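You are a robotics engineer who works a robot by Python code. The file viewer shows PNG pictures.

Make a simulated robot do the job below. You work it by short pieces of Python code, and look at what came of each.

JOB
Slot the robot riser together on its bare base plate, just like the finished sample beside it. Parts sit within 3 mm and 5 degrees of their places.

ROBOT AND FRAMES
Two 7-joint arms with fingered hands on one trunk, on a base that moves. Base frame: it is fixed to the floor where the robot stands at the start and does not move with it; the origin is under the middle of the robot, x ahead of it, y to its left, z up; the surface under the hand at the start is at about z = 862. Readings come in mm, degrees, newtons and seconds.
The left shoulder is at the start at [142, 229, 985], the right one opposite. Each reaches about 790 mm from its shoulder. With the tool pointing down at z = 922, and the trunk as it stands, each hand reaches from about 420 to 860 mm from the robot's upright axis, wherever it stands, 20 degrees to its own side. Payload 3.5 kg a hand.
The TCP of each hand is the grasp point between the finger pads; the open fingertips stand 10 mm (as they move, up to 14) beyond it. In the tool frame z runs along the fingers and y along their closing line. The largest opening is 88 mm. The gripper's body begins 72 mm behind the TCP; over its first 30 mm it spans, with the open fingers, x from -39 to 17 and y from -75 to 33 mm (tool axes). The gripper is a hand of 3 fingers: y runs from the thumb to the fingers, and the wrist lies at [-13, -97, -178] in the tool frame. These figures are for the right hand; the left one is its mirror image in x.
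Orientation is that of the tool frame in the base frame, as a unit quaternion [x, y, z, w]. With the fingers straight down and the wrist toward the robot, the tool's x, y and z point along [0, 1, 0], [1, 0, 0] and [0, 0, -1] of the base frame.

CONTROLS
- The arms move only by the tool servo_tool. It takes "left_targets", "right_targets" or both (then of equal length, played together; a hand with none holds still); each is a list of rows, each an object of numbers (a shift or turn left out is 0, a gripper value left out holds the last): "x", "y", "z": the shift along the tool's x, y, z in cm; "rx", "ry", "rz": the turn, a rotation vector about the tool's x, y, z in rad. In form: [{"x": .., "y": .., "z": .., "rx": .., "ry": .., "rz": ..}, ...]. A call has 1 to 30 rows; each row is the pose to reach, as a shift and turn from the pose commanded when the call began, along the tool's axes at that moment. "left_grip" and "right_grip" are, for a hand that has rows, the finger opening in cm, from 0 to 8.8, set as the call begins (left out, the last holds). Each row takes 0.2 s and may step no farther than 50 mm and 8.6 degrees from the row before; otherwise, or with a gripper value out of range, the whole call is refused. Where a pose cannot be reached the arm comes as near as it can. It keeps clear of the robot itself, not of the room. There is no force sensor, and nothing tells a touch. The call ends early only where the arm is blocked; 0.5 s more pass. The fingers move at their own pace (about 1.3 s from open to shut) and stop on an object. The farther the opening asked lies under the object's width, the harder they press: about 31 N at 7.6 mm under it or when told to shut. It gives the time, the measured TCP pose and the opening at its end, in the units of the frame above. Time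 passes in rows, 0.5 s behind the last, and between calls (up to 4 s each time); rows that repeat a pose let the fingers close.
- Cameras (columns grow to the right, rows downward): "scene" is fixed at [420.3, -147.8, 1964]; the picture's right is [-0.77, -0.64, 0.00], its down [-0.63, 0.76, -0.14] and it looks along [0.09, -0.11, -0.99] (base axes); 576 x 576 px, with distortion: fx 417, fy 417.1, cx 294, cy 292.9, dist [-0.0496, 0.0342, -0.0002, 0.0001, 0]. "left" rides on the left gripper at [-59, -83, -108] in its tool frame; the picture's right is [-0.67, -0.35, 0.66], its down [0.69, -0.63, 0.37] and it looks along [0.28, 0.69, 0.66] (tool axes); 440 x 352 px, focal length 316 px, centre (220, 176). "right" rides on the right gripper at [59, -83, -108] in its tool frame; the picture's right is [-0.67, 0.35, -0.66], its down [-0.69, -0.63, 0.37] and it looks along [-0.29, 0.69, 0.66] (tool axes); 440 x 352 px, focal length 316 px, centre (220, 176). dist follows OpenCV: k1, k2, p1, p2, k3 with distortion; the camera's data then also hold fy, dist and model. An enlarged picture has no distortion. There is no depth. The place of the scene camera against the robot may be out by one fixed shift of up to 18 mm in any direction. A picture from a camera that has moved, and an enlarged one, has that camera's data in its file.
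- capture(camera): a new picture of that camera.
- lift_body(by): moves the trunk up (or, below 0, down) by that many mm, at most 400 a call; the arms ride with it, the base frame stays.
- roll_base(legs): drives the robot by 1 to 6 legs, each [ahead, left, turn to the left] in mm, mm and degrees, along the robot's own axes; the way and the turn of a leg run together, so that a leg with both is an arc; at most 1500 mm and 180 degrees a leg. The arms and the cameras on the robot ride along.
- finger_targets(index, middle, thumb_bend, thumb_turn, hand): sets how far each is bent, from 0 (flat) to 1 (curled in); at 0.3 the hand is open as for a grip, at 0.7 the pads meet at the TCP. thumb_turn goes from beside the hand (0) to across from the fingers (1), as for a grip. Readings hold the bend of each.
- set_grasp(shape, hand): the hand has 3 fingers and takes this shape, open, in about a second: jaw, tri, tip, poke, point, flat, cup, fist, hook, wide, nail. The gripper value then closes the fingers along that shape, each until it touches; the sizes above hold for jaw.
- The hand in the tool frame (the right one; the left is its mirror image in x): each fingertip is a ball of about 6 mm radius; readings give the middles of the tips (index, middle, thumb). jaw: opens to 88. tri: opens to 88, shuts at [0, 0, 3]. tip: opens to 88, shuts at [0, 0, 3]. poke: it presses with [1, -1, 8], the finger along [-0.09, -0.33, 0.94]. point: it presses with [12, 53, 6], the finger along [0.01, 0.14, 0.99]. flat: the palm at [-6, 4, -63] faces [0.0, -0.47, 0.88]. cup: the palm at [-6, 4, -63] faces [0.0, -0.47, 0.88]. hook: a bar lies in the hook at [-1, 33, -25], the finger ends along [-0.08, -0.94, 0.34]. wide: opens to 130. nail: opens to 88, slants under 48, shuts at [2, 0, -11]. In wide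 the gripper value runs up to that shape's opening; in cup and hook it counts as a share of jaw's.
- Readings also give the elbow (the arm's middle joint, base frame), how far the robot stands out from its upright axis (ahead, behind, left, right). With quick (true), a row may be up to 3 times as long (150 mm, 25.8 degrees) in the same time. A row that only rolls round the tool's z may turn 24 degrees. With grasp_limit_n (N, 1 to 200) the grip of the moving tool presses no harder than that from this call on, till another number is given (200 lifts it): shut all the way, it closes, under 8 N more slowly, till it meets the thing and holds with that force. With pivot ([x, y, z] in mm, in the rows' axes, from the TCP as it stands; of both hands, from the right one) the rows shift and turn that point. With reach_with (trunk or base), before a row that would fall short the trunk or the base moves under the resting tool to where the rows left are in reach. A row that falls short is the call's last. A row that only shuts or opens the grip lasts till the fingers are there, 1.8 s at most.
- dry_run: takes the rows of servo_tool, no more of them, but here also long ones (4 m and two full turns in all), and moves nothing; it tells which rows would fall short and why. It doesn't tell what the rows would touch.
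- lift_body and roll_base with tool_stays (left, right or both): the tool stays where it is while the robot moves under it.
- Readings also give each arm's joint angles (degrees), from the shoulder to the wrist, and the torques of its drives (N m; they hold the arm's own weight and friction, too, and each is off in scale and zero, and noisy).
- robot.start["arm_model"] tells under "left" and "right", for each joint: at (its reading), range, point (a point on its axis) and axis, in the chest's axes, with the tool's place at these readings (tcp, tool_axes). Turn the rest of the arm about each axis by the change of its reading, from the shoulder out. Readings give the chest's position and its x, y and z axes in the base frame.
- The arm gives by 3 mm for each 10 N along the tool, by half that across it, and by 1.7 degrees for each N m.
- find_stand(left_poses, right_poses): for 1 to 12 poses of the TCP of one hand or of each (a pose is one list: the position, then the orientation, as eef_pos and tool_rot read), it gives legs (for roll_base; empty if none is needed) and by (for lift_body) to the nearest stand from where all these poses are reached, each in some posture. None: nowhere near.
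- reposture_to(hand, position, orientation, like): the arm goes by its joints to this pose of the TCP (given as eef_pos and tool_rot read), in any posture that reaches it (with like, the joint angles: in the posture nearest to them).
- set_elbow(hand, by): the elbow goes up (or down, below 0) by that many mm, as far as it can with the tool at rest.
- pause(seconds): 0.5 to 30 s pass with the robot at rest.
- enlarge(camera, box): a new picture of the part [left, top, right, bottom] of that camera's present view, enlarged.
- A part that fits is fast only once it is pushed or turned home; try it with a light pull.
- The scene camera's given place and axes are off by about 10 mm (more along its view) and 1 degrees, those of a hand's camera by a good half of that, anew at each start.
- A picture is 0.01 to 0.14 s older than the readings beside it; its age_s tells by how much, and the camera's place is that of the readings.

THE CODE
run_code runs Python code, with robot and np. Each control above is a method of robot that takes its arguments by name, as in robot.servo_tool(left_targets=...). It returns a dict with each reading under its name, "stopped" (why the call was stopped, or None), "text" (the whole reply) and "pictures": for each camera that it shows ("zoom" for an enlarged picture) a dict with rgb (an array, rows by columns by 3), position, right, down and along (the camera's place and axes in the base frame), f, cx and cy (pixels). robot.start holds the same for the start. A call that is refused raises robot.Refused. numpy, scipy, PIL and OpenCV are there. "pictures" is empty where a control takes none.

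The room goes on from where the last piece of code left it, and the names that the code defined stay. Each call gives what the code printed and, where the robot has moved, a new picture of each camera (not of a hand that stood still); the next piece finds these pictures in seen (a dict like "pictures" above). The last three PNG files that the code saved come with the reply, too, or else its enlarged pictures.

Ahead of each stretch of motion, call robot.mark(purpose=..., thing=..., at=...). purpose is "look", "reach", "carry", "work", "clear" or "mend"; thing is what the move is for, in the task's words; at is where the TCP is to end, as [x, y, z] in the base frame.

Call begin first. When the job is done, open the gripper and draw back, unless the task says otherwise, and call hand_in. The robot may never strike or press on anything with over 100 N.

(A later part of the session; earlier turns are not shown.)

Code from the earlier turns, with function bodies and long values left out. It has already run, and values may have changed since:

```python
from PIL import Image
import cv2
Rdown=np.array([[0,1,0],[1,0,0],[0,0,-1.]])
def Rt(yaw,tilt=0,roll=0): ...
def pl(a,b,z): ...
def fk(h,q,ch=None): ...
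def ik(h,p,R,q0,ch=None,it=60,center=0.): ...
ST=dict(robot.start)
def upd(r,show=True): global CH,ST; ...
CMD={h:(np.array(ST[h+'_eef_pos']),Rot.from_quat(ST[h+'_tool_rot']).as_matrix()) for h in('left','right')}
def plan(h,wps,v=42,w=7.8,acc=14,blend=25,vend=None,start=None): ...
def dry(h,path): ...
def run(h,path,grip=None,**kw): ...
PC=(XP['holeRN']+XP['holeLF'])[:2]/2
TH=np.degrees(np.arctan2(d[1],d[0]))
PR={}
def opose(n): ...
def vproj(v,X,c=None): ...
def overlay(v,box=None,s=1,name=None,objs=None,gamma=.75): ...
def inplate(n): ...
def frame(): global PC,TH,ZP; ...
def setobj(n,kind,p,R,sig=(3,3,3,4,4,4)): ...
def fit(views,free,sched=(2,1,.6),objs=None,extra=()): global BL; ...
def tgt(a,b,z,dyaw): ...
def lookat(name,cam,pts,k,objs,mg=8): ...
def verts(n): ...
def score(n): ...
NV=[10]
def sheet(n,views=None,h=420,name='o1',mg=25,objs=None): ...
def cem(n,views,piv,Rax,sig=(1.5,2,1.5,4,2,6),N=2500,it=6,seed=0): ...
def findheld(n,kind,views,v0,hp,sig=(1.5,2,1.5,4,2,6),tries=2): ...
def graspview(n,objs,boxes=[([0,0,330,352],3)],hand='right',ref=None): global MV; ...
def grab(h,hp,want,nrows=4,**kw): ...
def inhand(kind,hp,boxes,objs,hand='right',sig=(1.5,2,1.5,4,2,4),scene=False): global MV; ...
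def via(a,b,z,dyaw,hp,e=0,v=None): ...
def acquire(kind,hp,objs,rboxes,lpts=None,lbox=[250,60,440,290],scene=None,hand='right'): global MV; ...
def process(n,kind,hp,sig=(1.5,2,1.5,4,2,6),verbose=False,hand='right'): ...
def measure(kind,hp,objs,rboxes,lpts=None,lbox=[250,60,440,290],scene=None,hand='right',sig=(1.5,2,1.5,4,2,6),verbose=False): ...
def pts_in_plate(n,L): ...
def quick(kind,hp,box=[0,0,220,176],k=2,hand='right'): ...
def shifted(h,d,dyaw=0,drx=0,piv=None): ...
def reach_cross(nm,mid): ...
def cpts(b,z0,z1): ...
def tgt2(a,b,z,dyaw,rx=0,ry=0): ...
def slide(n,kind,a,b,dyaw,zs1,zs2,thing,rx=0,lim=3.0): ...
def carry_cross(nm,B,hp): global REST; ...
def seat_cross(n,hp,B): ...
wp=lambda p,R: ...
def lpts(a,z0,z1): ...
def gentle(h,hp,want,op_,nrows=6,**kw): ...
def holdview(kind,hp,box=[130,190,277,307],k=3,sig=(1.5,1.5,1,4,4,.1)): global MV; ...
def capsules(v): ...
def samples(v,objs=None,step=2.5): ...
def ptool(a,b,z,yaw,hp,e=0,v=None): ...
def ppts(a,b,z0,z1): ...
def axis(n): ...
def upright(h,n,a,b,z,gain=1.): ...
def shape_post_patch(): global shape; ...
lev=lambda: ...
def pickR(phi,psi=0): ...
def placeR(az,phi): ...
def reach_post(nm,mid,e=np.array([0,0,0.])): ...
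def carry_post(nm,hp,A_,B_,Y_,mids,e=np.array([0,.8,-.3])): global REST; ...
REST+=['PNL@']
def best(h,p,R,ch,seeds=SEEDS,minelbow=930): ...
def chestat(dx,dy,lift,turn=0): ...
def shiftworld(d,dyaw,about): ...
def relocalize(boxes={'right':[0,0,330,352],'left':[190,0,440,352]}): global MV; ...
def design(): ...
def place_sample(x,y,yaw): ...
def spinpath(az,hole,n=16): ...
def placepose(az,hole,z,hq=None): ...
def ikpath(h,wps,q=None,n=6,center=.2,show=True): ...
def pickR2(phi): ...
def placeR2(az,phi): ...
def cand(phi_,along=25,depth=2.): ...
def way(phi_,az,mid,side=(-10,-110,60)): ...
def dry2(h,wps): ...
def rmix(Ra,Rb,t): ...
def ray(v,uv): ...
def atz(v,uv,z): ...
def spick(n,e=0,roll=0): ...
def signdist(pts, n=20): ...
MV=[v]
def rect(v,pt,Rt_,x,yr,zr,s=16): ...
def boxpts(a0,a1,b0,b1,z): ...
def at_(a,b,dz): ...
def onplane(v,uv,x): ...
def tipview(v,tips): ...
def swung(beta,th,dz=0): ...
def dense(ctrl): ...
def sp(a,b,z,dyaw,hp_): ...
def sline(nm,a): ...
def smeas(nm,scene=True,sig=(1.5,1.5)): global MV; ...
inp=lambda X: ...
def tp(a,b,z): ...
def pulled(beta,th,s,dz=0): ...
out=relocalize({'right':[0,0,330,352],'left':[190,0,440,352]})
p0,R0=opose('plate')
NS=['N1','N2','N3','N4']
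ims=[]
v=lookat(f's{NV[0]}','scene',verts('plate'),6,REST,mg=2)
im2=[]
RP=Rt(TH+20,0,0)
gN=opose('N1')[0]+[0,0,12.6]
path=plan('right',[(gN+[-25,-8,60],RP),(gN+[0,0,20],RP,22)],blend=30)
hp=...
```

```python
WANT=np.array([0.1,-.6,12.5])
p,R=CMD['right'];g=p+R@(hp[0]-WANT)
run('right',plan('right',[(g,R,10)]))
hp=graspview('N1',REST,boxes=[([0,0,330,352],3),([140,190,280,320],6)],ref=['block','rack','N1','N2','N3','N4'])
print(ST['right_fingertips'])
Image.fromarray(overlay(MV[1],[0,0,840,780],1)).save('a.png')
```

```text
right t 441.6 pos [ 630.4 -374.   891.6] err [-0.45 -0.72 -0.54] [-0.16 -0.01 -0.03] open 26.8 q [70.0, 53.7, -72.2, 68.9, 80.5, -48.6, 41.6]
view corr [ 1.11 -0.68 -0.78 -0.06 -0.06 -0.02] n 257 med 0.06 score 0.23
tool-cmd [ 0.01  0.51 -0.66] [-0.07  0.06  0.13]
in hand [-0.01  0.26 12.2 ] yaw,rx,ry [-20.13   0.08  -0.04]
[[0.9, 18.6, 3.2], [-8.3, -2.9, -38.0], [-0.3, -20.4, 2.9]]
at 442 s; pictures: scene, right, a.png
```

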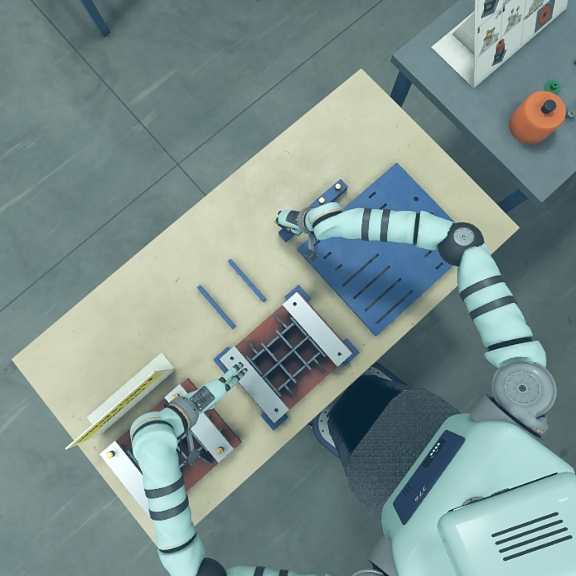

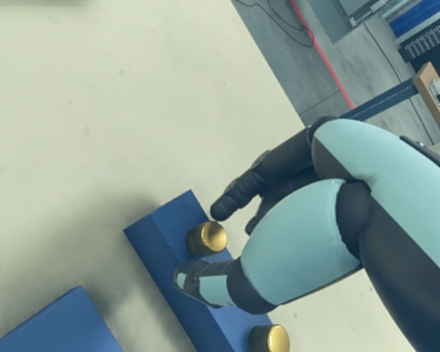

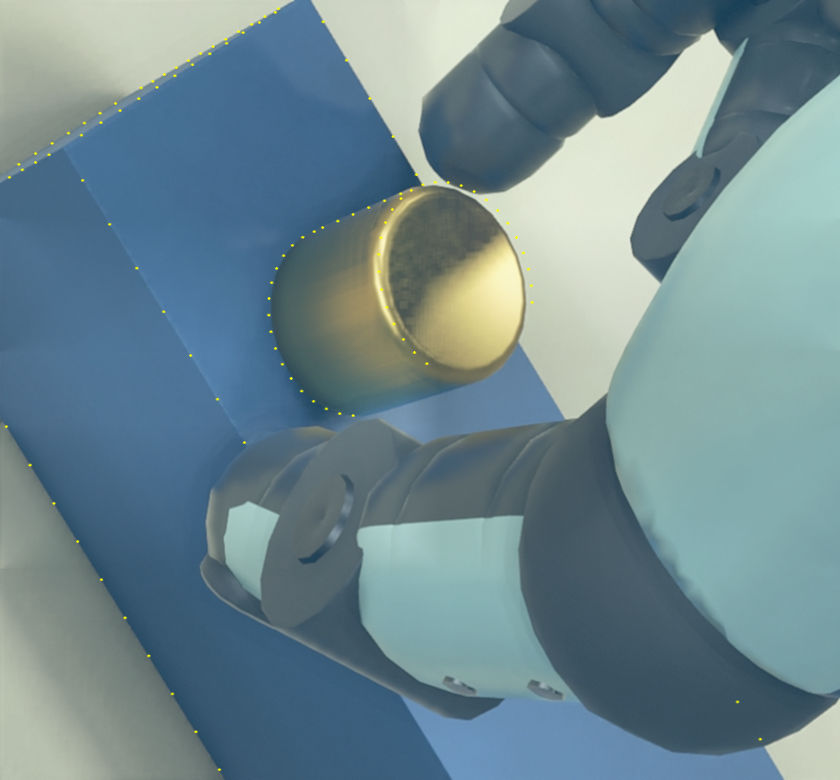

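```python
p,R=CMD['right'];p=p+R@[0,.4,0]
run('right',[(p,R)]*5,grip=.5,grasp_limit_n=8);print(ST['right_fingertips'],ST['right_bend'])
REST.remove('N1')
robot.mark(purpose='carry',thing='pin',at=tgt(85,-105,70,0)[0].tolist())
run('right',plan('right',[(p+[0,0,6],R,4),(p+[0,0,40],R,11)],blend=2));print(ST['right_fingertips'],ST['right_bend'])
n,hq=holdview('pin',(np.array([0,-.3,12.2]),Rdown.T),box=[140,190,280,320],k=6,sig=(1,1,1,3,3,.1))
Image.fromarray(overlay(MV[0],[0,0,840,780],1,objs=[n])).save('a.png')
```

```text
right t 443.4 pos [ 630.4 -374.6  890.7] err [-0.85 -1.39 -1.44] [-0.16 -0.01 -0.03] open 9.8 q [70.0, 53.7, -72.1, 68.6, 80.7, -48.6, 41.3]
[[-0.3, 9.3, 3.5], [-7.4, -2.5, -45.6], [0.1, -13.8, 1.7]] [0.65, 0.98, 0.63, 1.0]
right t 444.8 pos [ 629.3 -374.4  932.5] err [-1.95 -1.19  0.36] [-0.16 -0.01 -0.03] open 9.8 q [72.9, 56.8, -70.8, 72.3, 84.2, -53.7, 42.7]
[[0.0, 9.1, 4.0], [-7.3, -1.8, -49.4], [0.1, -13.8, 1.7]] [0.65, 1.0, 0.63, 1.0]
score 0.34 [0.65 0.28 0.87 3.95 0.41 0.57]
in hand [ 0.06 -1.33 14.54] yaw,rx,ry [-0.01  2.41  4.07]
at 445 s; pictures: scene, right, a.png
```

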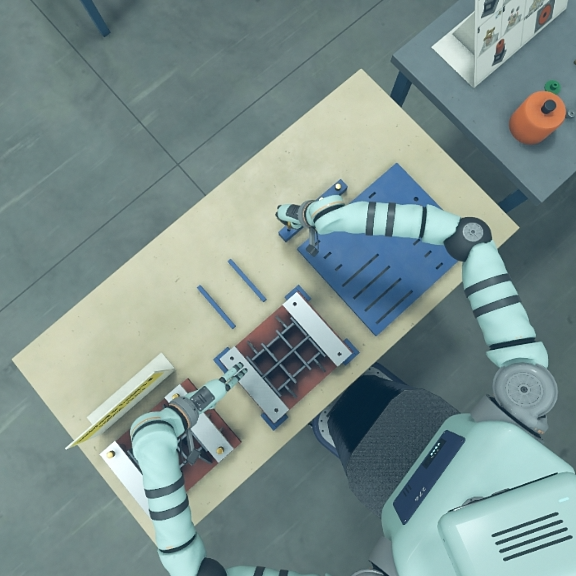

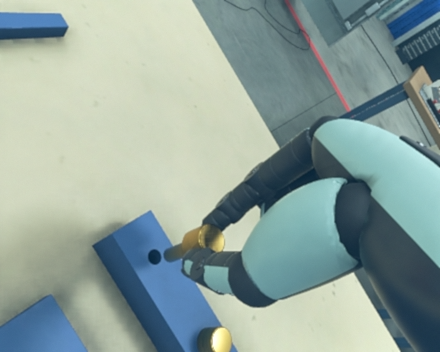

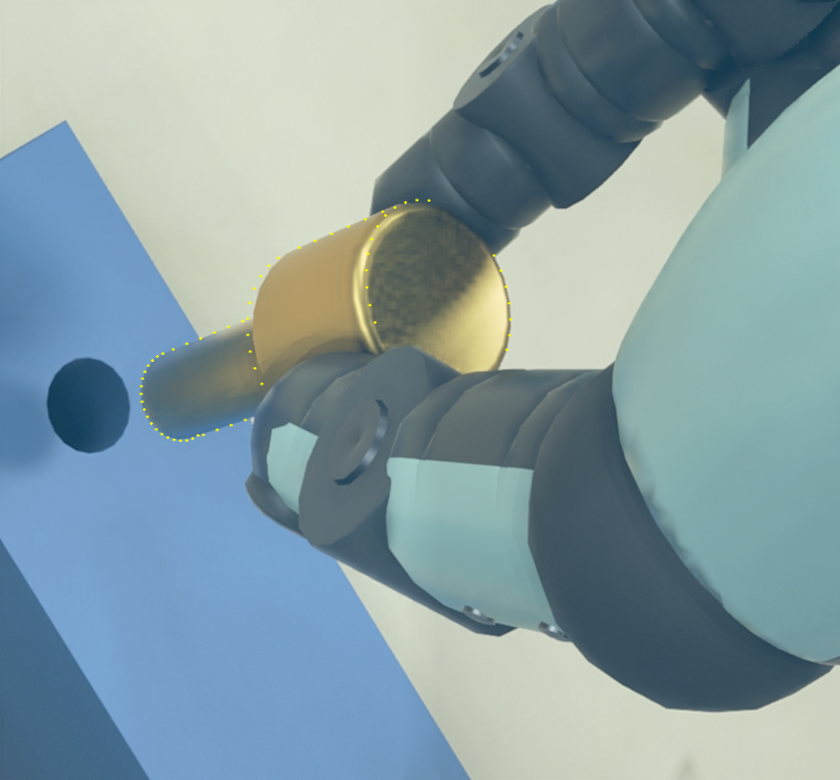

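```python
hN=(np.array([0,-2.0,12.6]),Rdown.T)
def pt_(a,b,z,R,hp_): return tgt(a,b,z,0)[0]-R@hp_[0]
W=[(pt_(215,-205,88,RP,hN),RP,25),(pt_(100,-116,96,RP,hN),RP,30),(pt_(85,-105,88,RP,hN),RP,10)]
path=plan('right',W,acc=10,blend=20);print(len(path))
if dry('right',path):
    run('right',path);print(ST['right_fingertips'],ST['right_elbow'])
    n,hq=measure('pin',hN,REST,[([0,0,330,352],3),([140,190,280,320],6)],lpts=ppts(85,-105,55,108),lbox=[190,0,440,352],sig=(1,1.5,1.2,3,3,.1))
    Image.fromarray(overlay(MV[0],[0,0,990,1056],.6)).save('a.png');sheet(n,[MV[1],MV[3]],h=520,name='b',mg=70)
```

```text
11
dry 11 every row is in reach
right t 447.4 pos [ 491.7 -222.7  960.2] err [ 0.68 -0.56  0.26] [-0.16 -0.01 -0.03] open 9.8 q [77.7, 55.7, -75.4, 111.5, 70.8, -79.4, 94.6]
[[0.0, 9.1, 4.0], [-7.3, -1.8, -49.4], [0.1, -13.8, 1.7]] [285.4, -513.8, 1182.3]
H193 in plate [  87.79 -103.33   88.3    20.53   -0.2     1.05] sd [0.18 0.19 0.21 3.82 0.29 0.34] score 0.22 0.74 [1.0, 1.0, 1.0] tool-cmd [2.69 0.96 1.27]
in hand [ 0.22 -1.58 13.58] yaw,rx,ry [0.4  0.01 0.87]
at 447 s; pictures: scene, right, a.png, b.png
```

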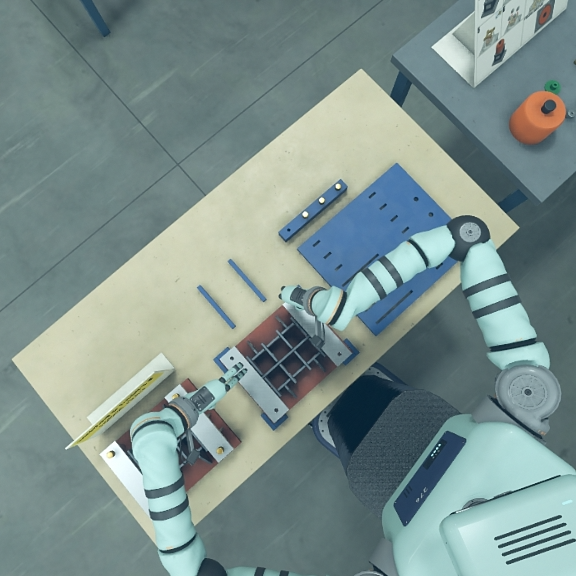

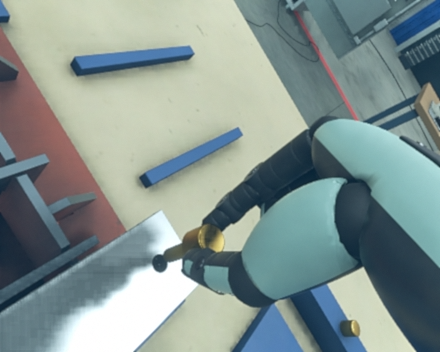

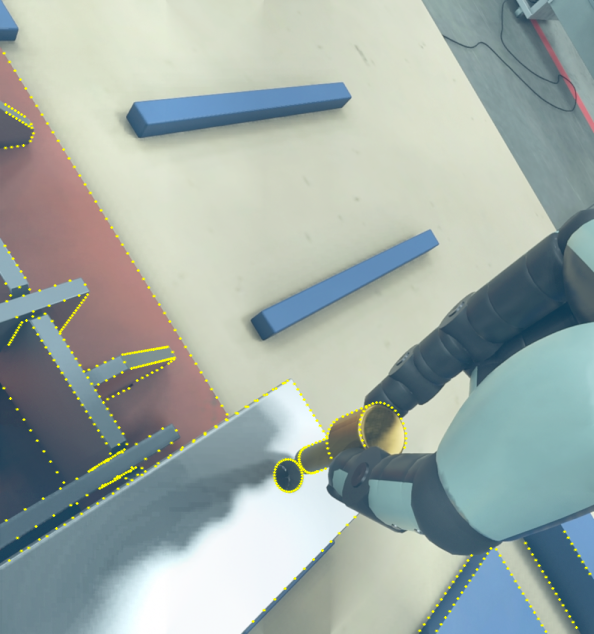

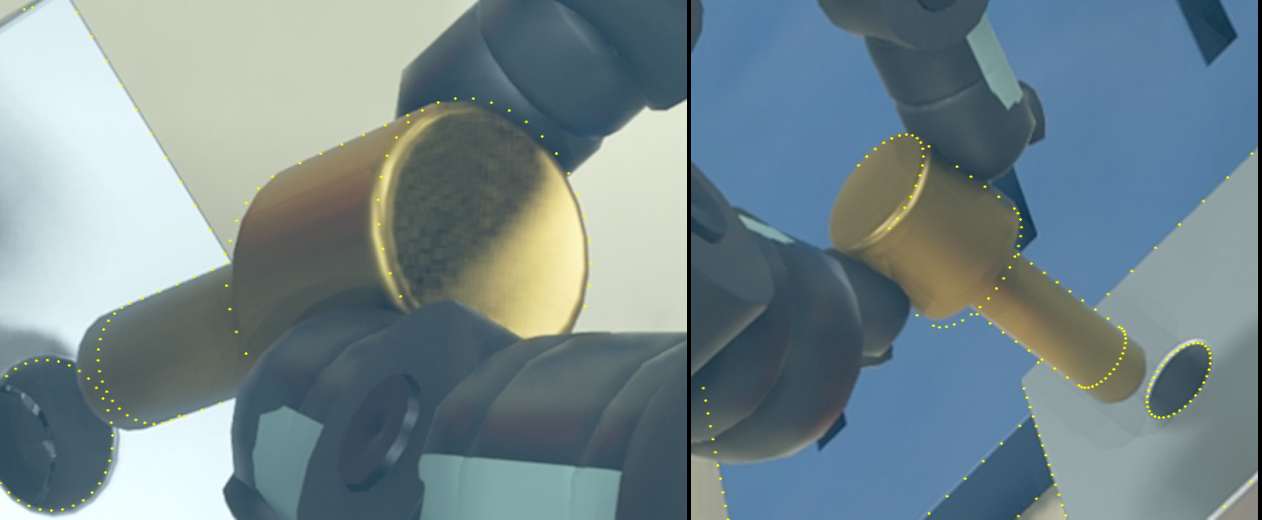

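```python
PR['psl2']=24.3
T=shifted('right',(-2.6,-1.6,-4.5))
robot.mark(purpose='carry',thing='pin 1 into the far-right hole',at=(T[0]-[0,0,26]).tolist())
r=run('right',plan('right',[(T[0],T[1],4)]))
PB=[([0,0,330,352],3),([140,190,280,320],6)]
n,hq=measure('pin',hq,REST,PB,lpts=ppts(84.7,-105.2,55,108),lbox=[190,0,440,352],sig=(1,1.5,1.2,3,3,.1))[:2]
print(n,inplate(n));print(pts_in_plate(n,[(0,0,-24.3),(0,0,0)]))
sheet(n)
```

```text
right t 448.3 pos [ 488.1 -222.9  956.9] err [-0.09  0.39  1.46] [-0.16 -0.01 -0.03] open 8.4 q [77.1, 55.9, -75.5, 112.3, 70.0, -79.3, 95.2]
H194 in plate [  83.83 -105.04   84.11   21.33   -1.41   -0.02] sd [0.17 0.18 0.19 3.75 0.21 0.25] score 0.24 0.74 [1.0, 1.0, 1.0] tool-cmd [1.46 0.88 1.47]
in hand [ 0.43 -1.69 13.46] yaw,rx,ry [ 1.21 -1.23 -0.11]
H194 [  83.83 -105.04   84.11   21.33   -1.41   -0.02]
[[  84.06 -105.59   59.82]
 [  83.83 -105.04   84.11]]
at 448 s; pictures: scene, right
```

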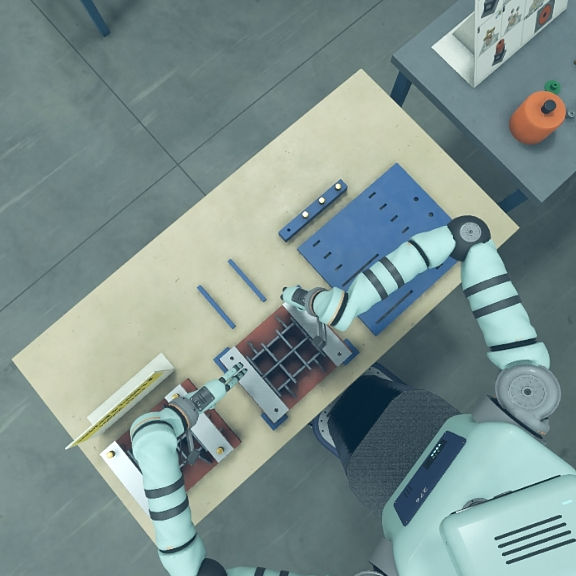

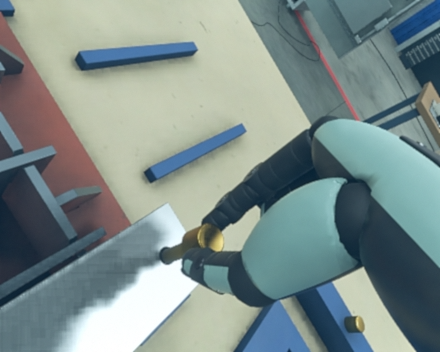

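View /tmp/o1.png

```text
The path /tmp/o1.png does not exist. Please provide a valid path.
```

```python
sheet(n,h=500,name='o2')
```

```text
at 448 s; pictures: none, as the robot has not moved
```

```python
import os
print(os.getcwd(), [f for f in os.listdir('.') if f.startswith('o')][:10])
print(len(MV),[ (v['name'],v['rgb'].shape) for v in MV])
for v in MV:
    uv=vproj(v,verts(n))[0];print(uv.min(0),uv.max(0))
```

```text
/workdir/runs/start0 ['o3.png', 'o1.png', 'o2.png']
4 [('r194_0', (1059, 990, 3)), ('r194_1', (780, 844, 3)), ('l194', (1408, 1000, 3)), ('l194b', (406, 440, 3))]
[487.78 670.03] [675.09 792.59]
[133.36 198.35] [508.63 443.9 ]
[104.6  629.32] [216.16 724.95]
[139.5  117.67] [307.6  261.76]
at 448 s; pictures: none, as the robot has not moved
```

View /workdir/runs/start0/o2.png

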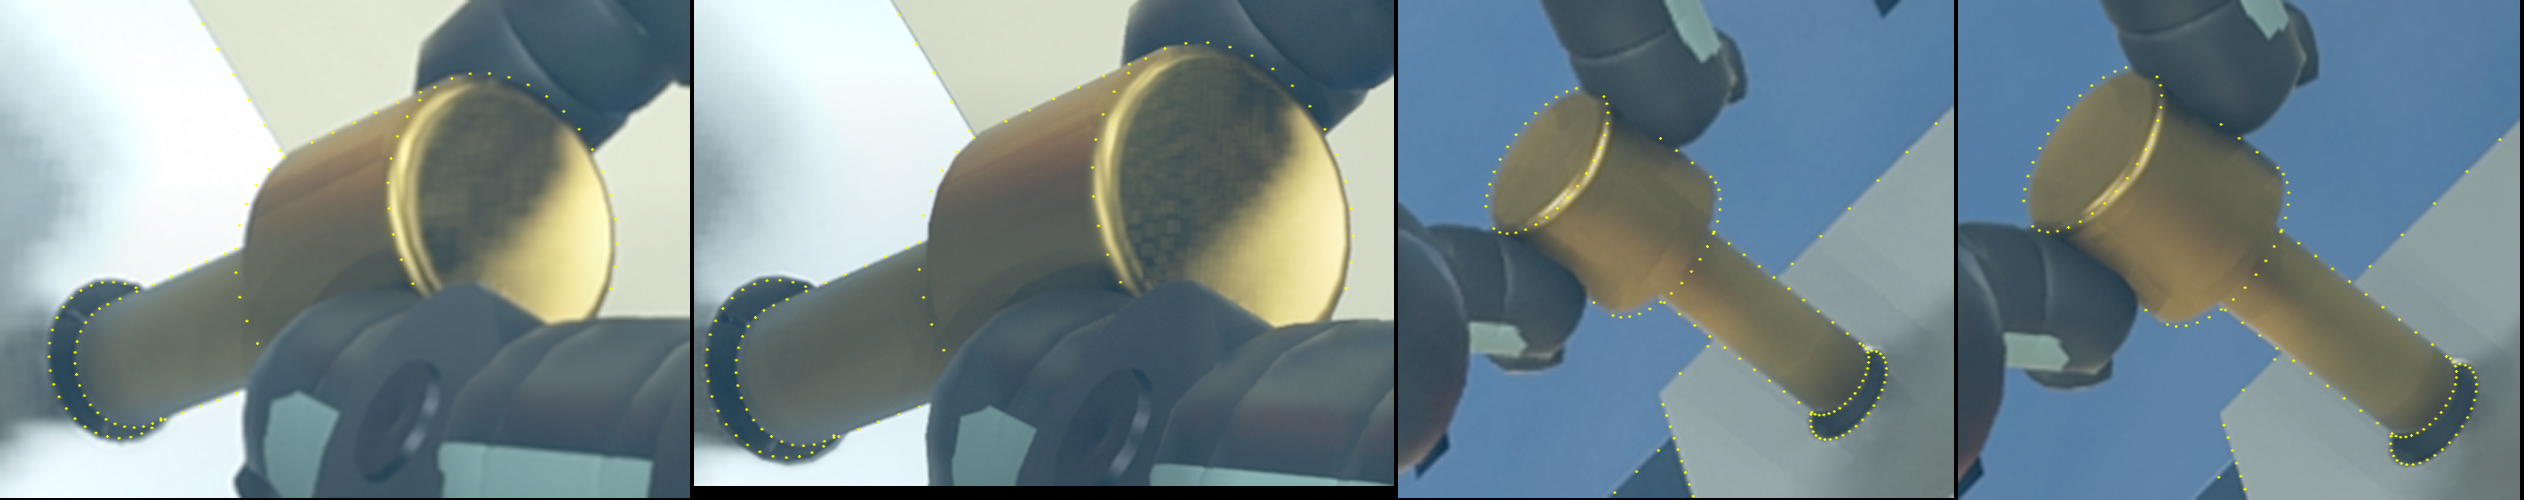

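```python
T=shifted('right',(0.5,0.3,-15))
r=run('right',plan('right',[(T[0],T[1],4)]))
n,hq=measure('pin',hq,REST,PB,lpts=ppts(84.7,-105.2,55,100),lbox=[190,0,440,352],sig=(1,1.5,2.5,4,4,.1))[:2]
print(pts_in_plate(n,[(0,0,-24.3),(0,0,0)]))
sheet(n,h=400)
```

```text
right t 449.3 pos [ 488.8 -220.9  939.5] err [ 0.07  2.18 -0.94] [-0.16 -0.01 -0.03] open 7.7 q [75.2, 54.8, -76.1, 111.4, 67.2, -78.3, 95.5]
H195 in plate [  83.69 -103.65   67.36   21.96   -1.76   -1.07] sd [0.18 0.23 0.2  3.97 0.66 0.65] score 0.21 0.76 [1.0, 1.0, 1.0, 1.0] tool-cmd [ 1.03  1.8  -0.33]
in hand [ 0.69 -1.66 13.42] yaw,rx,ry [ 1.83 -1.58 -1.22]
[[  84.39 -104.17   43.07]
 [  83.69 -103.65   67.36]]
at 449 s; pictures: scene, right
```

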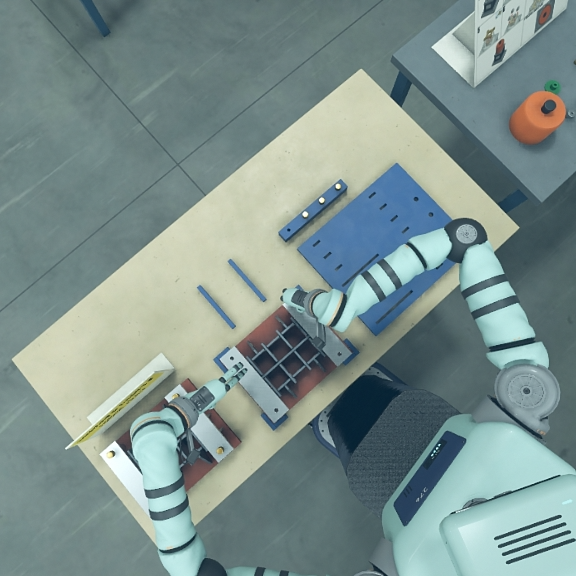

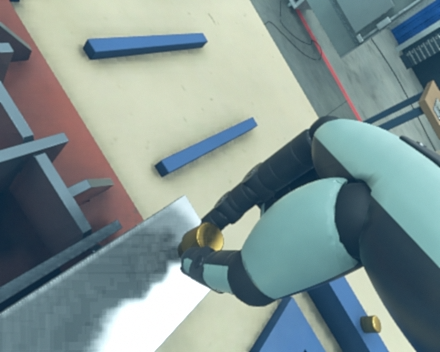

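View /workdir/runs/start0/o1.png

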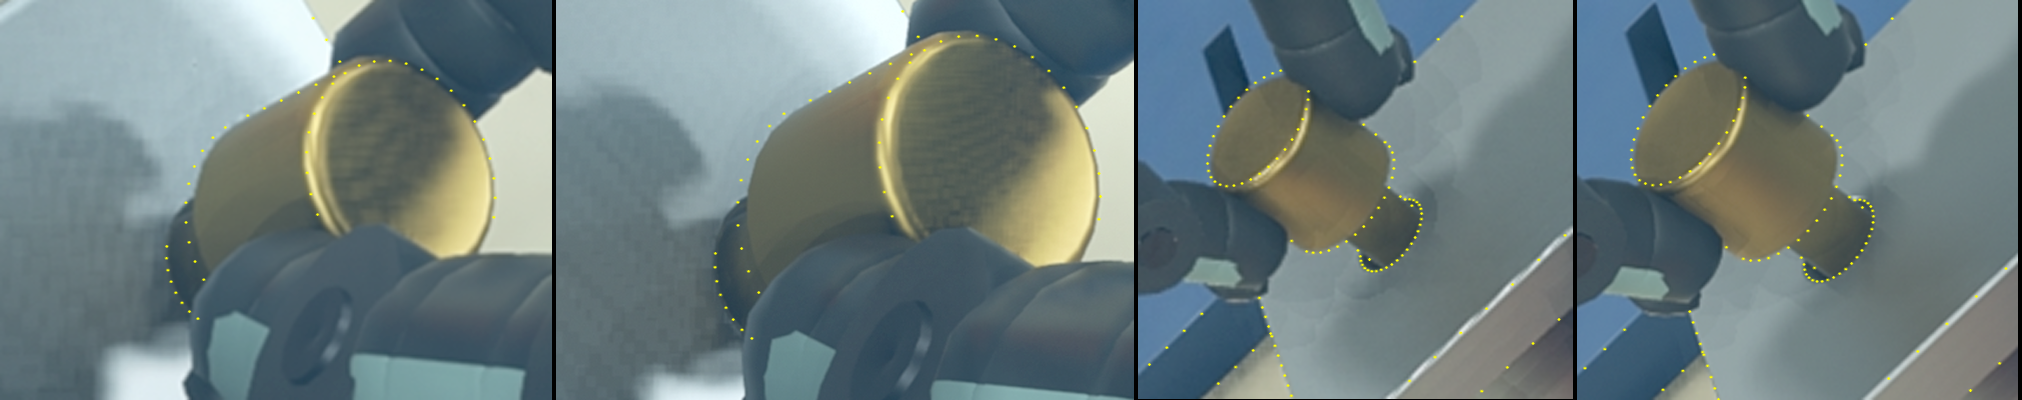

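```python
T=shifted('right',(0.6,-1.2,-13))
robot.mark(purpose='work',thing='press pin 1 home',at=T[0].tolist())
r=run('right',plan('right',[(T[0],T[1],4)]))
n,hq=measure('pin',hq,REST,PB,lpts=ppts(84.7,-105.2,55,90),lbox=[190,0,440,352],sig=(1,1.5,2.5,4,4,.1))[:2]
print(pts_in_plate(n,[(0,0,-24.3),(0,0,0)]))
sheet(n,h=400)
```

```text
right t 450.4 pos [ 488.7 -224.   928.8] err [-0.43  0.36  1.36] [-0.16 -0.01 -0.03] open 7.7 q [75.0, 54.7, -77.4, 110.8, 65.5, -76.6, 95.5]
H196 in plate [  84.39 -105.19   56.99   21.93    0.39    1.92] sd [0.26 0.24 0.21 3.94 0.75 0.89] score 0.26 0.76 [1.0, 1.0, 1.0, 1.0] tool-cmd [1.23 1.02 2.52]
in hand [ 1.13 -1.76 13.63] yaw,rx,ry [1.81 0.52 1.86]
[[  83.57 -105.34   32.71]
 [  84.39 -105.19   56.99]]
at 450 s; pictures: scene, right
```

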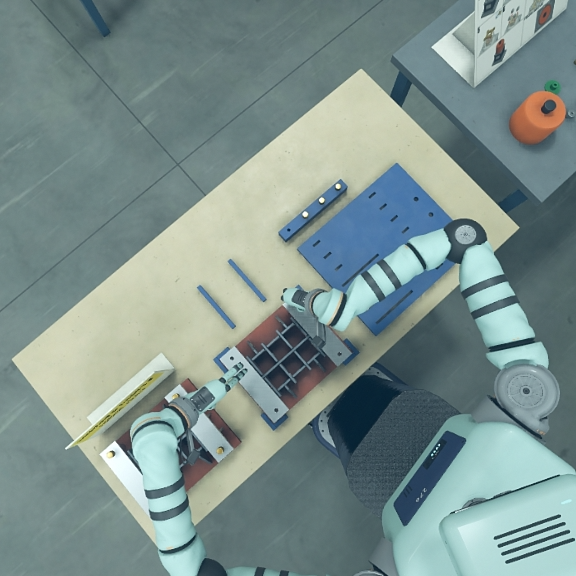

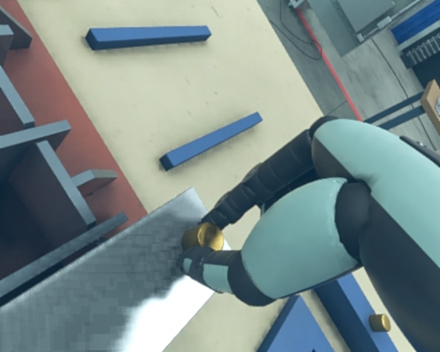

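View /workdir/runs/start0/o1.png

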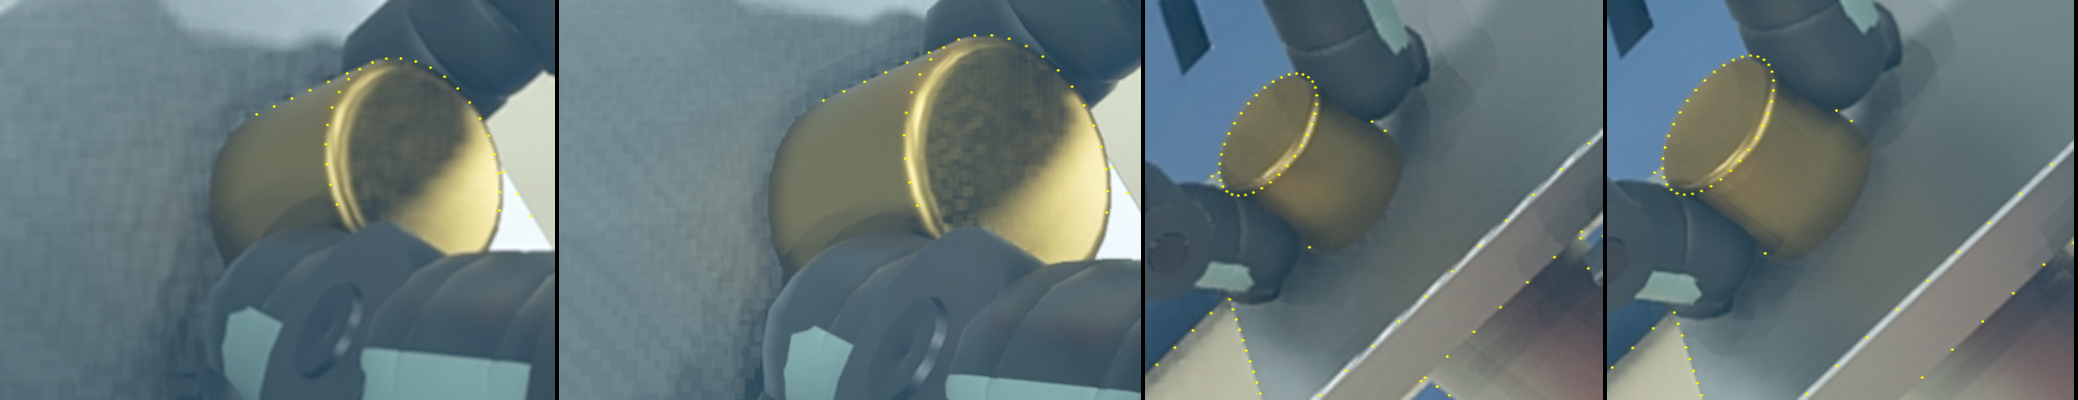

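```python
PR['piH']=13.9
setobj('NFR@','pin',tgt(84.7,-105.3,57.7,0)[0],R0,sig=(1,1,1,.1,2,2));REST.append('NFR@')
print([ (k,inplate(k)) for k in('N2','N3','N4')])
def pinreach(N,R,up=28,hov=20):
    p,Rc=CMD['right'];p=p+[0,0,2.]
    g=opose(N)[0]+[0,0,12.6]
    return p,Rc,g
p,Rc=CMD['right'];p1=p+[0,0,2.0]
gN=opose('N2')[0]+[0,0,12.6]
for yw in (20,35,50):
    RN=Rt(TH+yw,0,0)
    path=[(p1,Rc)]*2+plan('right',[(p1+[0,0,35],Rc,25),(gN+[0,0,50],RN),(gN+[0,0,20],RN,22)],start=(p1,Rc))
    print(yw,len(path),dry('right',path))
    for y2 in (70,85,100):
        RNR=Rt(TH+y2,0,0)
        print('   ',y2,dry2('right',[(p1+[0,0,35],Rc),(gN+[0,0,50],RN),(gN,RN),(gN+[0,0,75],RN),(pl(-85,-105,ZP+106),RNR),(pl(-85,-105,ZP+69),RNR)]))
```

```text
[('N2', array([ 249.76, -289.98,   19.95,    0.  ,    0.  ,    0.  ])), ('N3', array([ 249.81, -349.96,   19.95,    0.  ,    0.  ,    0.  ])), ('N4', array([ 249.78, -410.03,   19.95,    0.  ,    0.  ,    0.  ]))]
dry 13 every row is in reach
20 13 True
    70 every row is in reach
    85 every row is in reach
    100 every row is in reach
dry 13 every row is in reach
35 13 True
    70 every row is in reach
    85 every row is in reach
    100 every row is in reach
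dry 13 every row is in reach
50 13 True
    70 every row is in reach
    85 every row is in reach
    100 every row is in reach
at 450 s; pictures: scene
```

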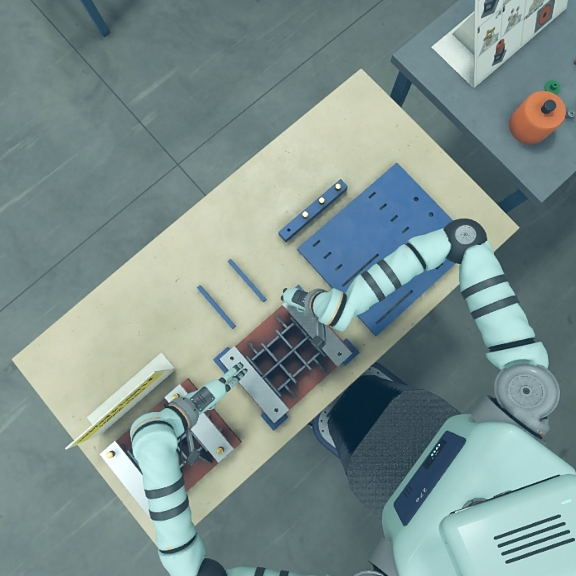

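```python
PR['piH']=14.0
def gopin(N,RN,thing,prev,via=None):
    p,Rc=CMD['right'];p1=p+[0,0,2.0];gN=opose(N)[0]+[0,0,12.6]
    wps=[(p1+[0,0,35],Rc,25)]+(via or [])+[(gN+[0,0,52],RN),(gN+[0,0,20],RN,22)]
    path=[(p1,Rc)]*2+plan('right',wps,start=(p1,Rc))
    return path,gN
RN=Rt(TH+20,0,0)
path,gN=gopin('N2',RN,'pin 2','pin 1')
robot.mark(purpose='clear',thing='pin 1',at=path[4][0].tolist())
# one flowing stretch: let go, rise, go over the next pin
r=run('right',path[:2],grip=2.7)
robot.mark(purpose='reach',thing='pin 2',at=gN.tolist())
r=run('right',path[2:])
hp=graspview('N2',REST,boxes=PB,ref=['block','rack','N2','N3','N4'])
sheet('N2',h=400)
```

```text
right t 451.3 pos [ 488.6 -223.6  929. ] err [-0.53  0.76 -0.44] [-0.16 -0.01 -0.03] open 13.5 q [75.1, 54.7, -77.4, 110.9, 65.7, -76.8, 95.6]
right t 454.0 pos [ 621.5 -432.4  911.4] err [ 0.19 -0.44 -0.48] [-0.09  0.07 -0.03] open 26.8 q [69.4, 61.4, -72.2, 69.8, 89.3, -46.8, 31.5]
view corr [ 1.08 -1.73 -0.4  -0.06 -0.04 -0.02] n 256 med 0.04 score 0.27
tool-cmd [ 0.37 -0.89  0.02] [-0.09  0.18  0.2 ]
in hand [ 0.97 -0.09 32.62] yaw,rx,ry [-20.2    0.11  -0.16]
at 454 s; pictures: scene, right, o1.png
```

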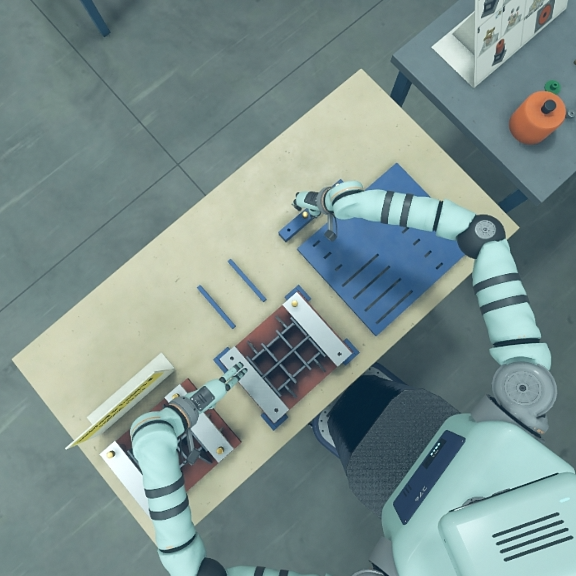

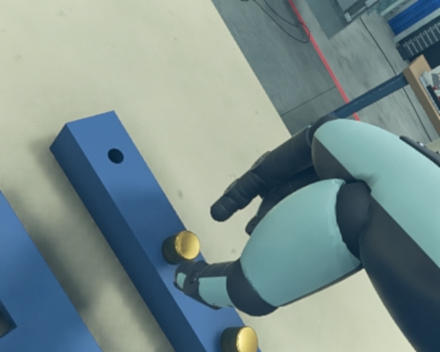

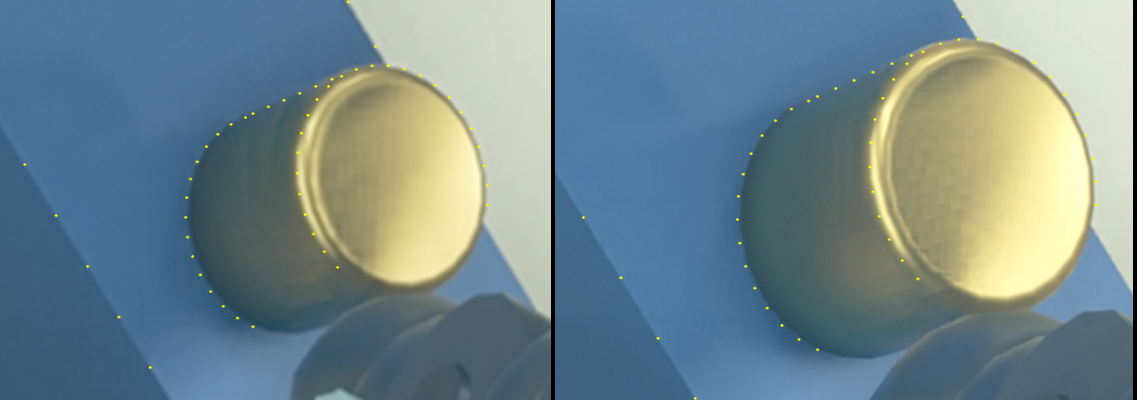

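View /workdir/runs/start0/o1.png

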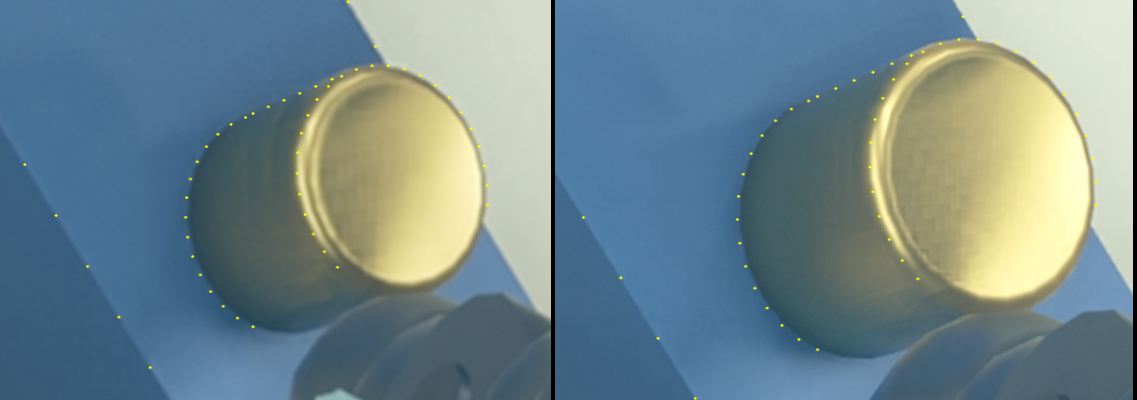

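```python
def pingrab(hp,N):
    p,R=CMD['right'];d=hp[0]-np.array([0.1,-.6,12.5]);T=p+R@d
    r=run('right',plan('right',[(T,R,12)]))
    r=run('right',[(T,R)]*5,grip=.5,grasp_limit_n=8)
    print({k:v for k,v in ST.items() if 'right' in k and ('tip' in k or 'finger' in k)})
    return r
r=pingrab(hp,'N2')
hp=graspview('N2',REST,boxes=PB,ref=['block','rack','N3','N4'])
sheet('N2',h=400)
```

```text
right t 454.8 pos [ 620.4 -431.3  890.9] err [-1.25 -0.29 -0.86] [-0.09  0.07 -0.03] open 26.8 q [67.8, 59.6, -72.3, 68.0, 87.6, -44.7, 31.0]
right t 456.7 pos [ 620.4 -431.3  891.1] err [-1.25 -0.29 -0.66] [-0.09  0.07 -0.03] open 12.4 q [67.8, 59.6, -72.3, 68.1, 87.5, -44.7, 31.0]
{'right_fingertips': [[1.2, 9.6, 2.7], [-6.7, -1.6, -48.8], [-0.5, -13.9, 1.8]]}
view corr [ 0.6   1.48  0.17  0.   -0.06  0.01] n 166 med 0.04 score 0.0
tool-cmd [ 0.59 -0.1   0.02] [-0.08  0.17  0.18]
in hand [-0.65 -1.04 12.51] yaw,rx,ry [-20.18   0.1   -0.15]
at 457 s; pictures: scene, right, o1.png
```

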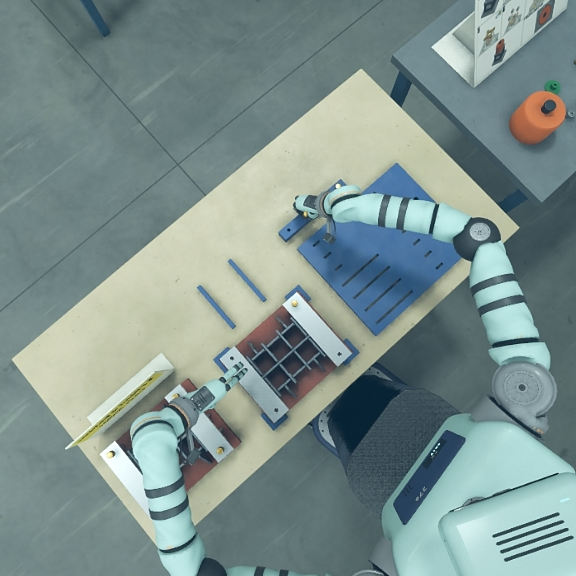

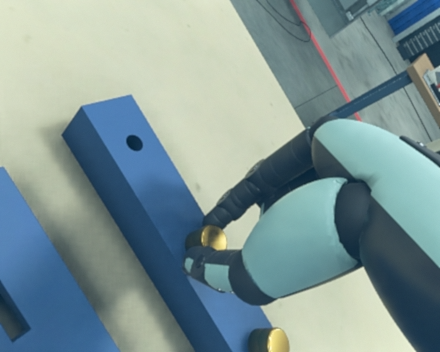

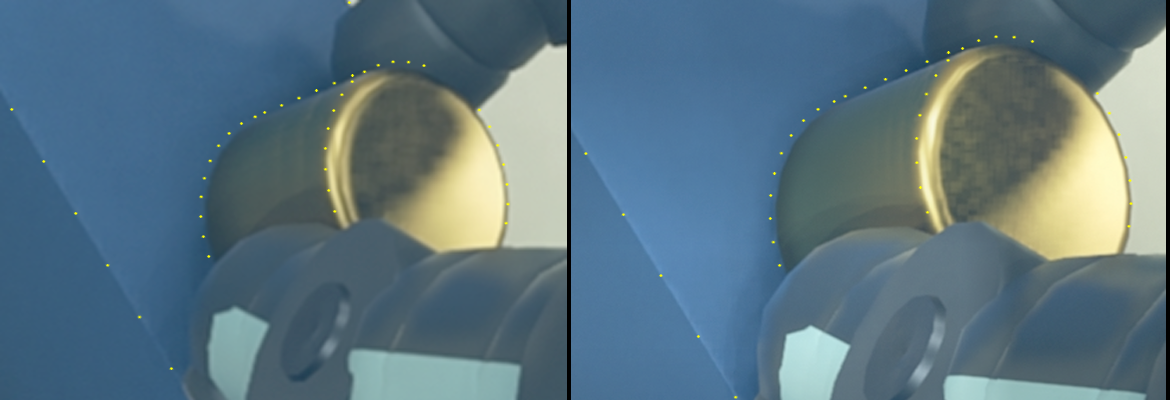

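```python
REST.remove('N2')
p,R=CMD['right']
robot.mark(purpose='carry',thing='pin 2 to the near-right hole',at=pl(-85,-105,ZP+71).tolist())
r=run('right',plan('right',[(p+[0,0,40],R,12)]))
hN=(np.array([0,-1.6,12.8]),Rdown.T)
n,hq=holdview('pin',hN,box=[140,190,280,320],k=6)
sheet(n,h=400)
for y2 in (60,70,85,100):
    RNR=Rt(TH+y2,0,0);p,R=CMD['right']
    path=plan('right',[(p+[0,0,38],R),(pt_(-85,-105,100,RNR,hq),RNR),(pt_(-85,-105,88,RNR,hq),RNR,12)])
    q=np.array(ST['right_joint angles']);els=[]
    for pp,RR in path:
        q,e=ik('right',pp,RR,q,center=.3);els.append(fk('right',q)[2][3])
    print(y2,len(path),dry('right',path),q,inp(els[-1]),min(e[2] for e in els))
```

```text
right t 457.9 pos [ 619.6 -431.   931. ] err [-2.05  0.01 -0.76] [-0.16 -0.01 -0.03] open 12.4 q [70.8, 62.6, -71.2, 71.5, 90.2, -49.6, 32.9]
score 0.39 [0.66 0.29 0.89 3.95 0.26 0.46]
in hand [-1.68 -0.12 14.1 ] yaw,rx,ry [-0.29  0.44  0.44]
dry 14 every row is in reach
60 14 True [ 52.47  59.1  -52.83 140.59  75.57 -82.32  62.57] [-118.8  -479.04  242.23] 1101.632384590251
dry 14 every row is in reach
70 14 True [ 54.38  61.77 -54.27 138.04  80.5  -73.36  46.91] [-118.81 -485.81  256.79] 1116.195676625912
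dry 14 every row is in reach
85 14 True [ 57.81  63.76 -57.   133.33  92.15 -65.24  22.69] [-115.25 -487.68  273.52] 1132.918161930895
dry 15 every row is in reach
100 15 True [ 57.26  61.45 -54.62 127.78 106.79 -68.86   1.03] [-111.57 -480.13  265.39] 1124.7881889922141
at 458 s; pictures: scene, right, o1.png
```

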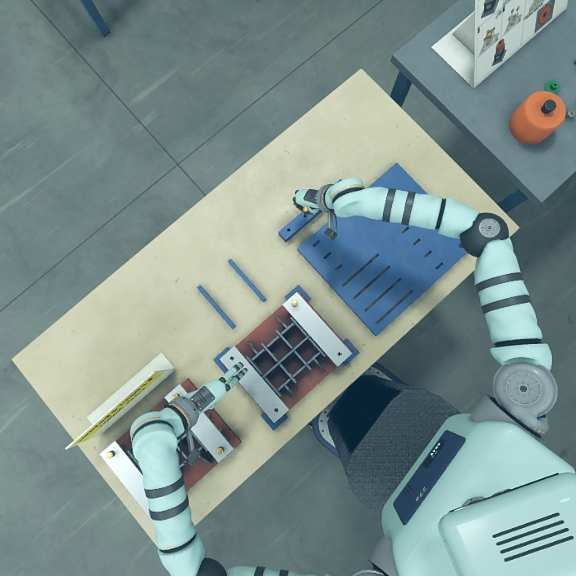

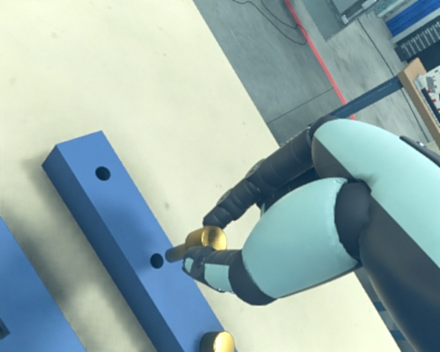

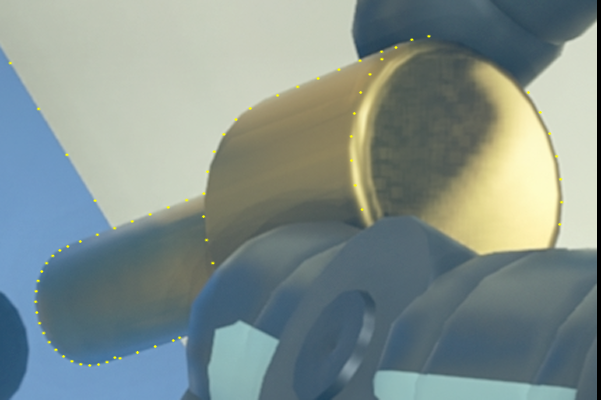

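```python
hq=(np.array([-0.7,-1.2,13.1]),hq[1])
RNR=Rt(TH+85,0,0);p,R=CMD['right']
HA,HB=-85.1,-105.15
path=plan('right',[(p+[0,0,38],R),(pt_(HA,HB,101,RNR,hq),RNR),(pt_(HA,HB,87,RNR,hq),RNR,10)])
print([inp(x[0]).round(0) for x in path])
r=run('right',path)
n,hq=measure('pin',hq,REST,PB,lpts=ppts(HA,HB,55,108),lbox=[150,0,440,352],sig=(1.2,1.5,1.2,3,3,.1))[:2]
print(pts_in_plate(n,[(0,0,-24.3),(0,0,0)]))
sheet(n,h=400)
```

```text
[array([ 250., -289.,   83.]), array([ 247., -288.,  103.]), array([ 222., -273.,  111.]), array([ 186., -254.,  111.]), array([ 150., -234.,  112.]), array([ 114., -214.,  112.]), array([  78., -194.,  112.]), array([  42., -174.,  113.]), array([   6., -154.,  113.]), array([ -30., -134.,  113.]), array([ -62., -117.,  114.]), array([ -81., -107.,  114.]), array([ -86., -104.,  108.]), array([ -86., -104.,  100.])]
right t 461.2 pos [ 318.7 -192.4  957.2] err [-2.14  1.07 -2.26] [-0.24 -0.08  0.17] open 10.8 q [69.7, 67.4, -71.4, 134.4, 87.8, -54.2, 24.1]
H200 in plate [ -85.91 -103.41   86.06   85.37    0.28    1.85] sd [0.12 0.15 0.14 3.74 0.23 0.28] score 0.29 0.72 [0.99, 1.0, 1.0] tool-cmd [-1.29  1.36 -0.76]
in hand [-1.29 -0.48 13.28] yaw,rx,ry [0.08 0.41 1.61]
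[[ -86.09 -104.18   61.77]
 [ -85.91 -103.41   86.06]]
at 461 s; pictures: scene, right, o1.png
```

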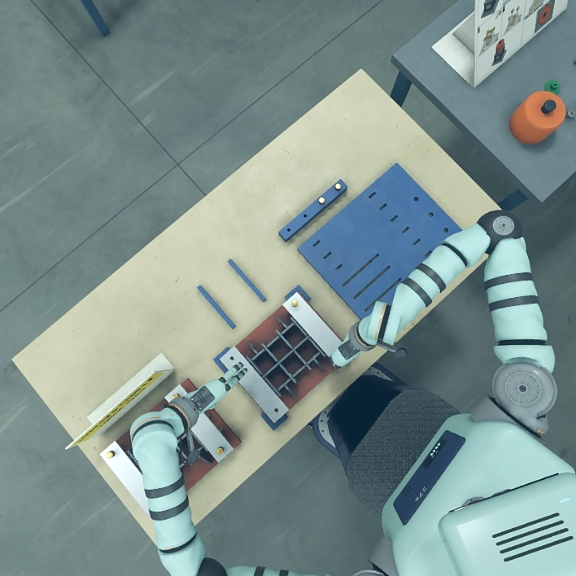

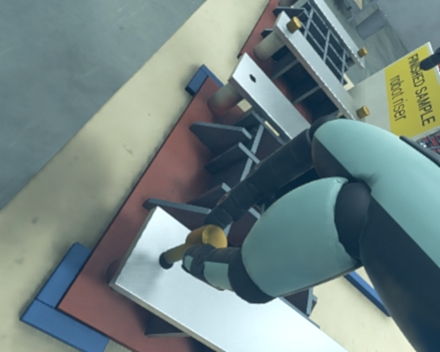

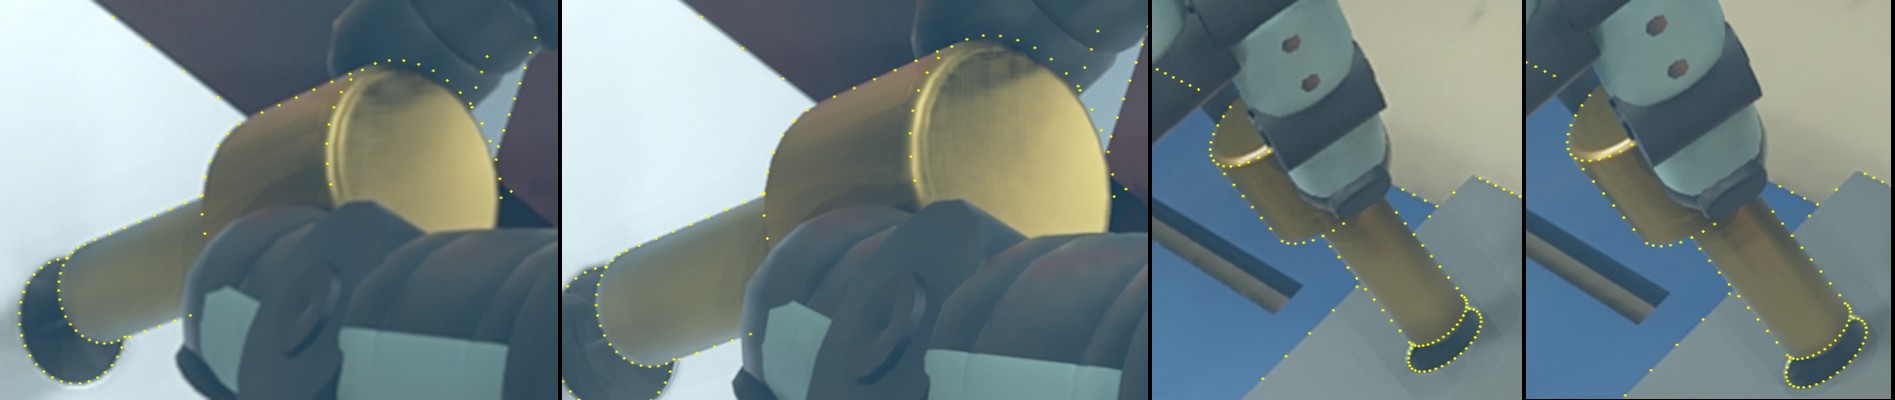

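```python
T=upright('right',n,HA,HB,83.0,0.9)
print(inp(T[0])-inp(CMD['right'][0]))
r=run('right',plan('right',[(T[0],T[1],4)]))
n,hq=measure('pin',hq,REST,PB,lpts=ppts(HA,HB,55,104),lbox=[150,0,440,352],sig=(1,1.2,1.2,3,3,.1))[:2]
print(pts_in_plate(n,[(0,0,-24.3),(0,0,0)]))
sheet(n,h=400)
```

```text
[ 0.62 -2.02 -3.08]
right t 462.1 pos [ 319.7 -194.5  955.9] err [-1.43  1.06 -0.48] [-0.06  0.29 -0.28] open 11.1 q [67.6, 68.6, -70.7, 134.7, 86.1, -51.6, 22.7]
H201 in plate [ -84.51 -105.3    83.77   83.19    0.31   -0.27] sd [0.12 0.16 0.14 3.82 0.18 0.3 ] score 0.3 0.68 [0.98, 1.0, 1.0, 1.0] tool-cmd [-0.82  1.13 -0.07]
in hand [-1.53 -0.59 13.17] yaw,rx,ry [-1.6   0.46  1.33]
[[ -84.63 -105.17   59.47]
 [ -84.51 -105.3    83.77]]
at 462 s; pictures: scene, o1.png
```

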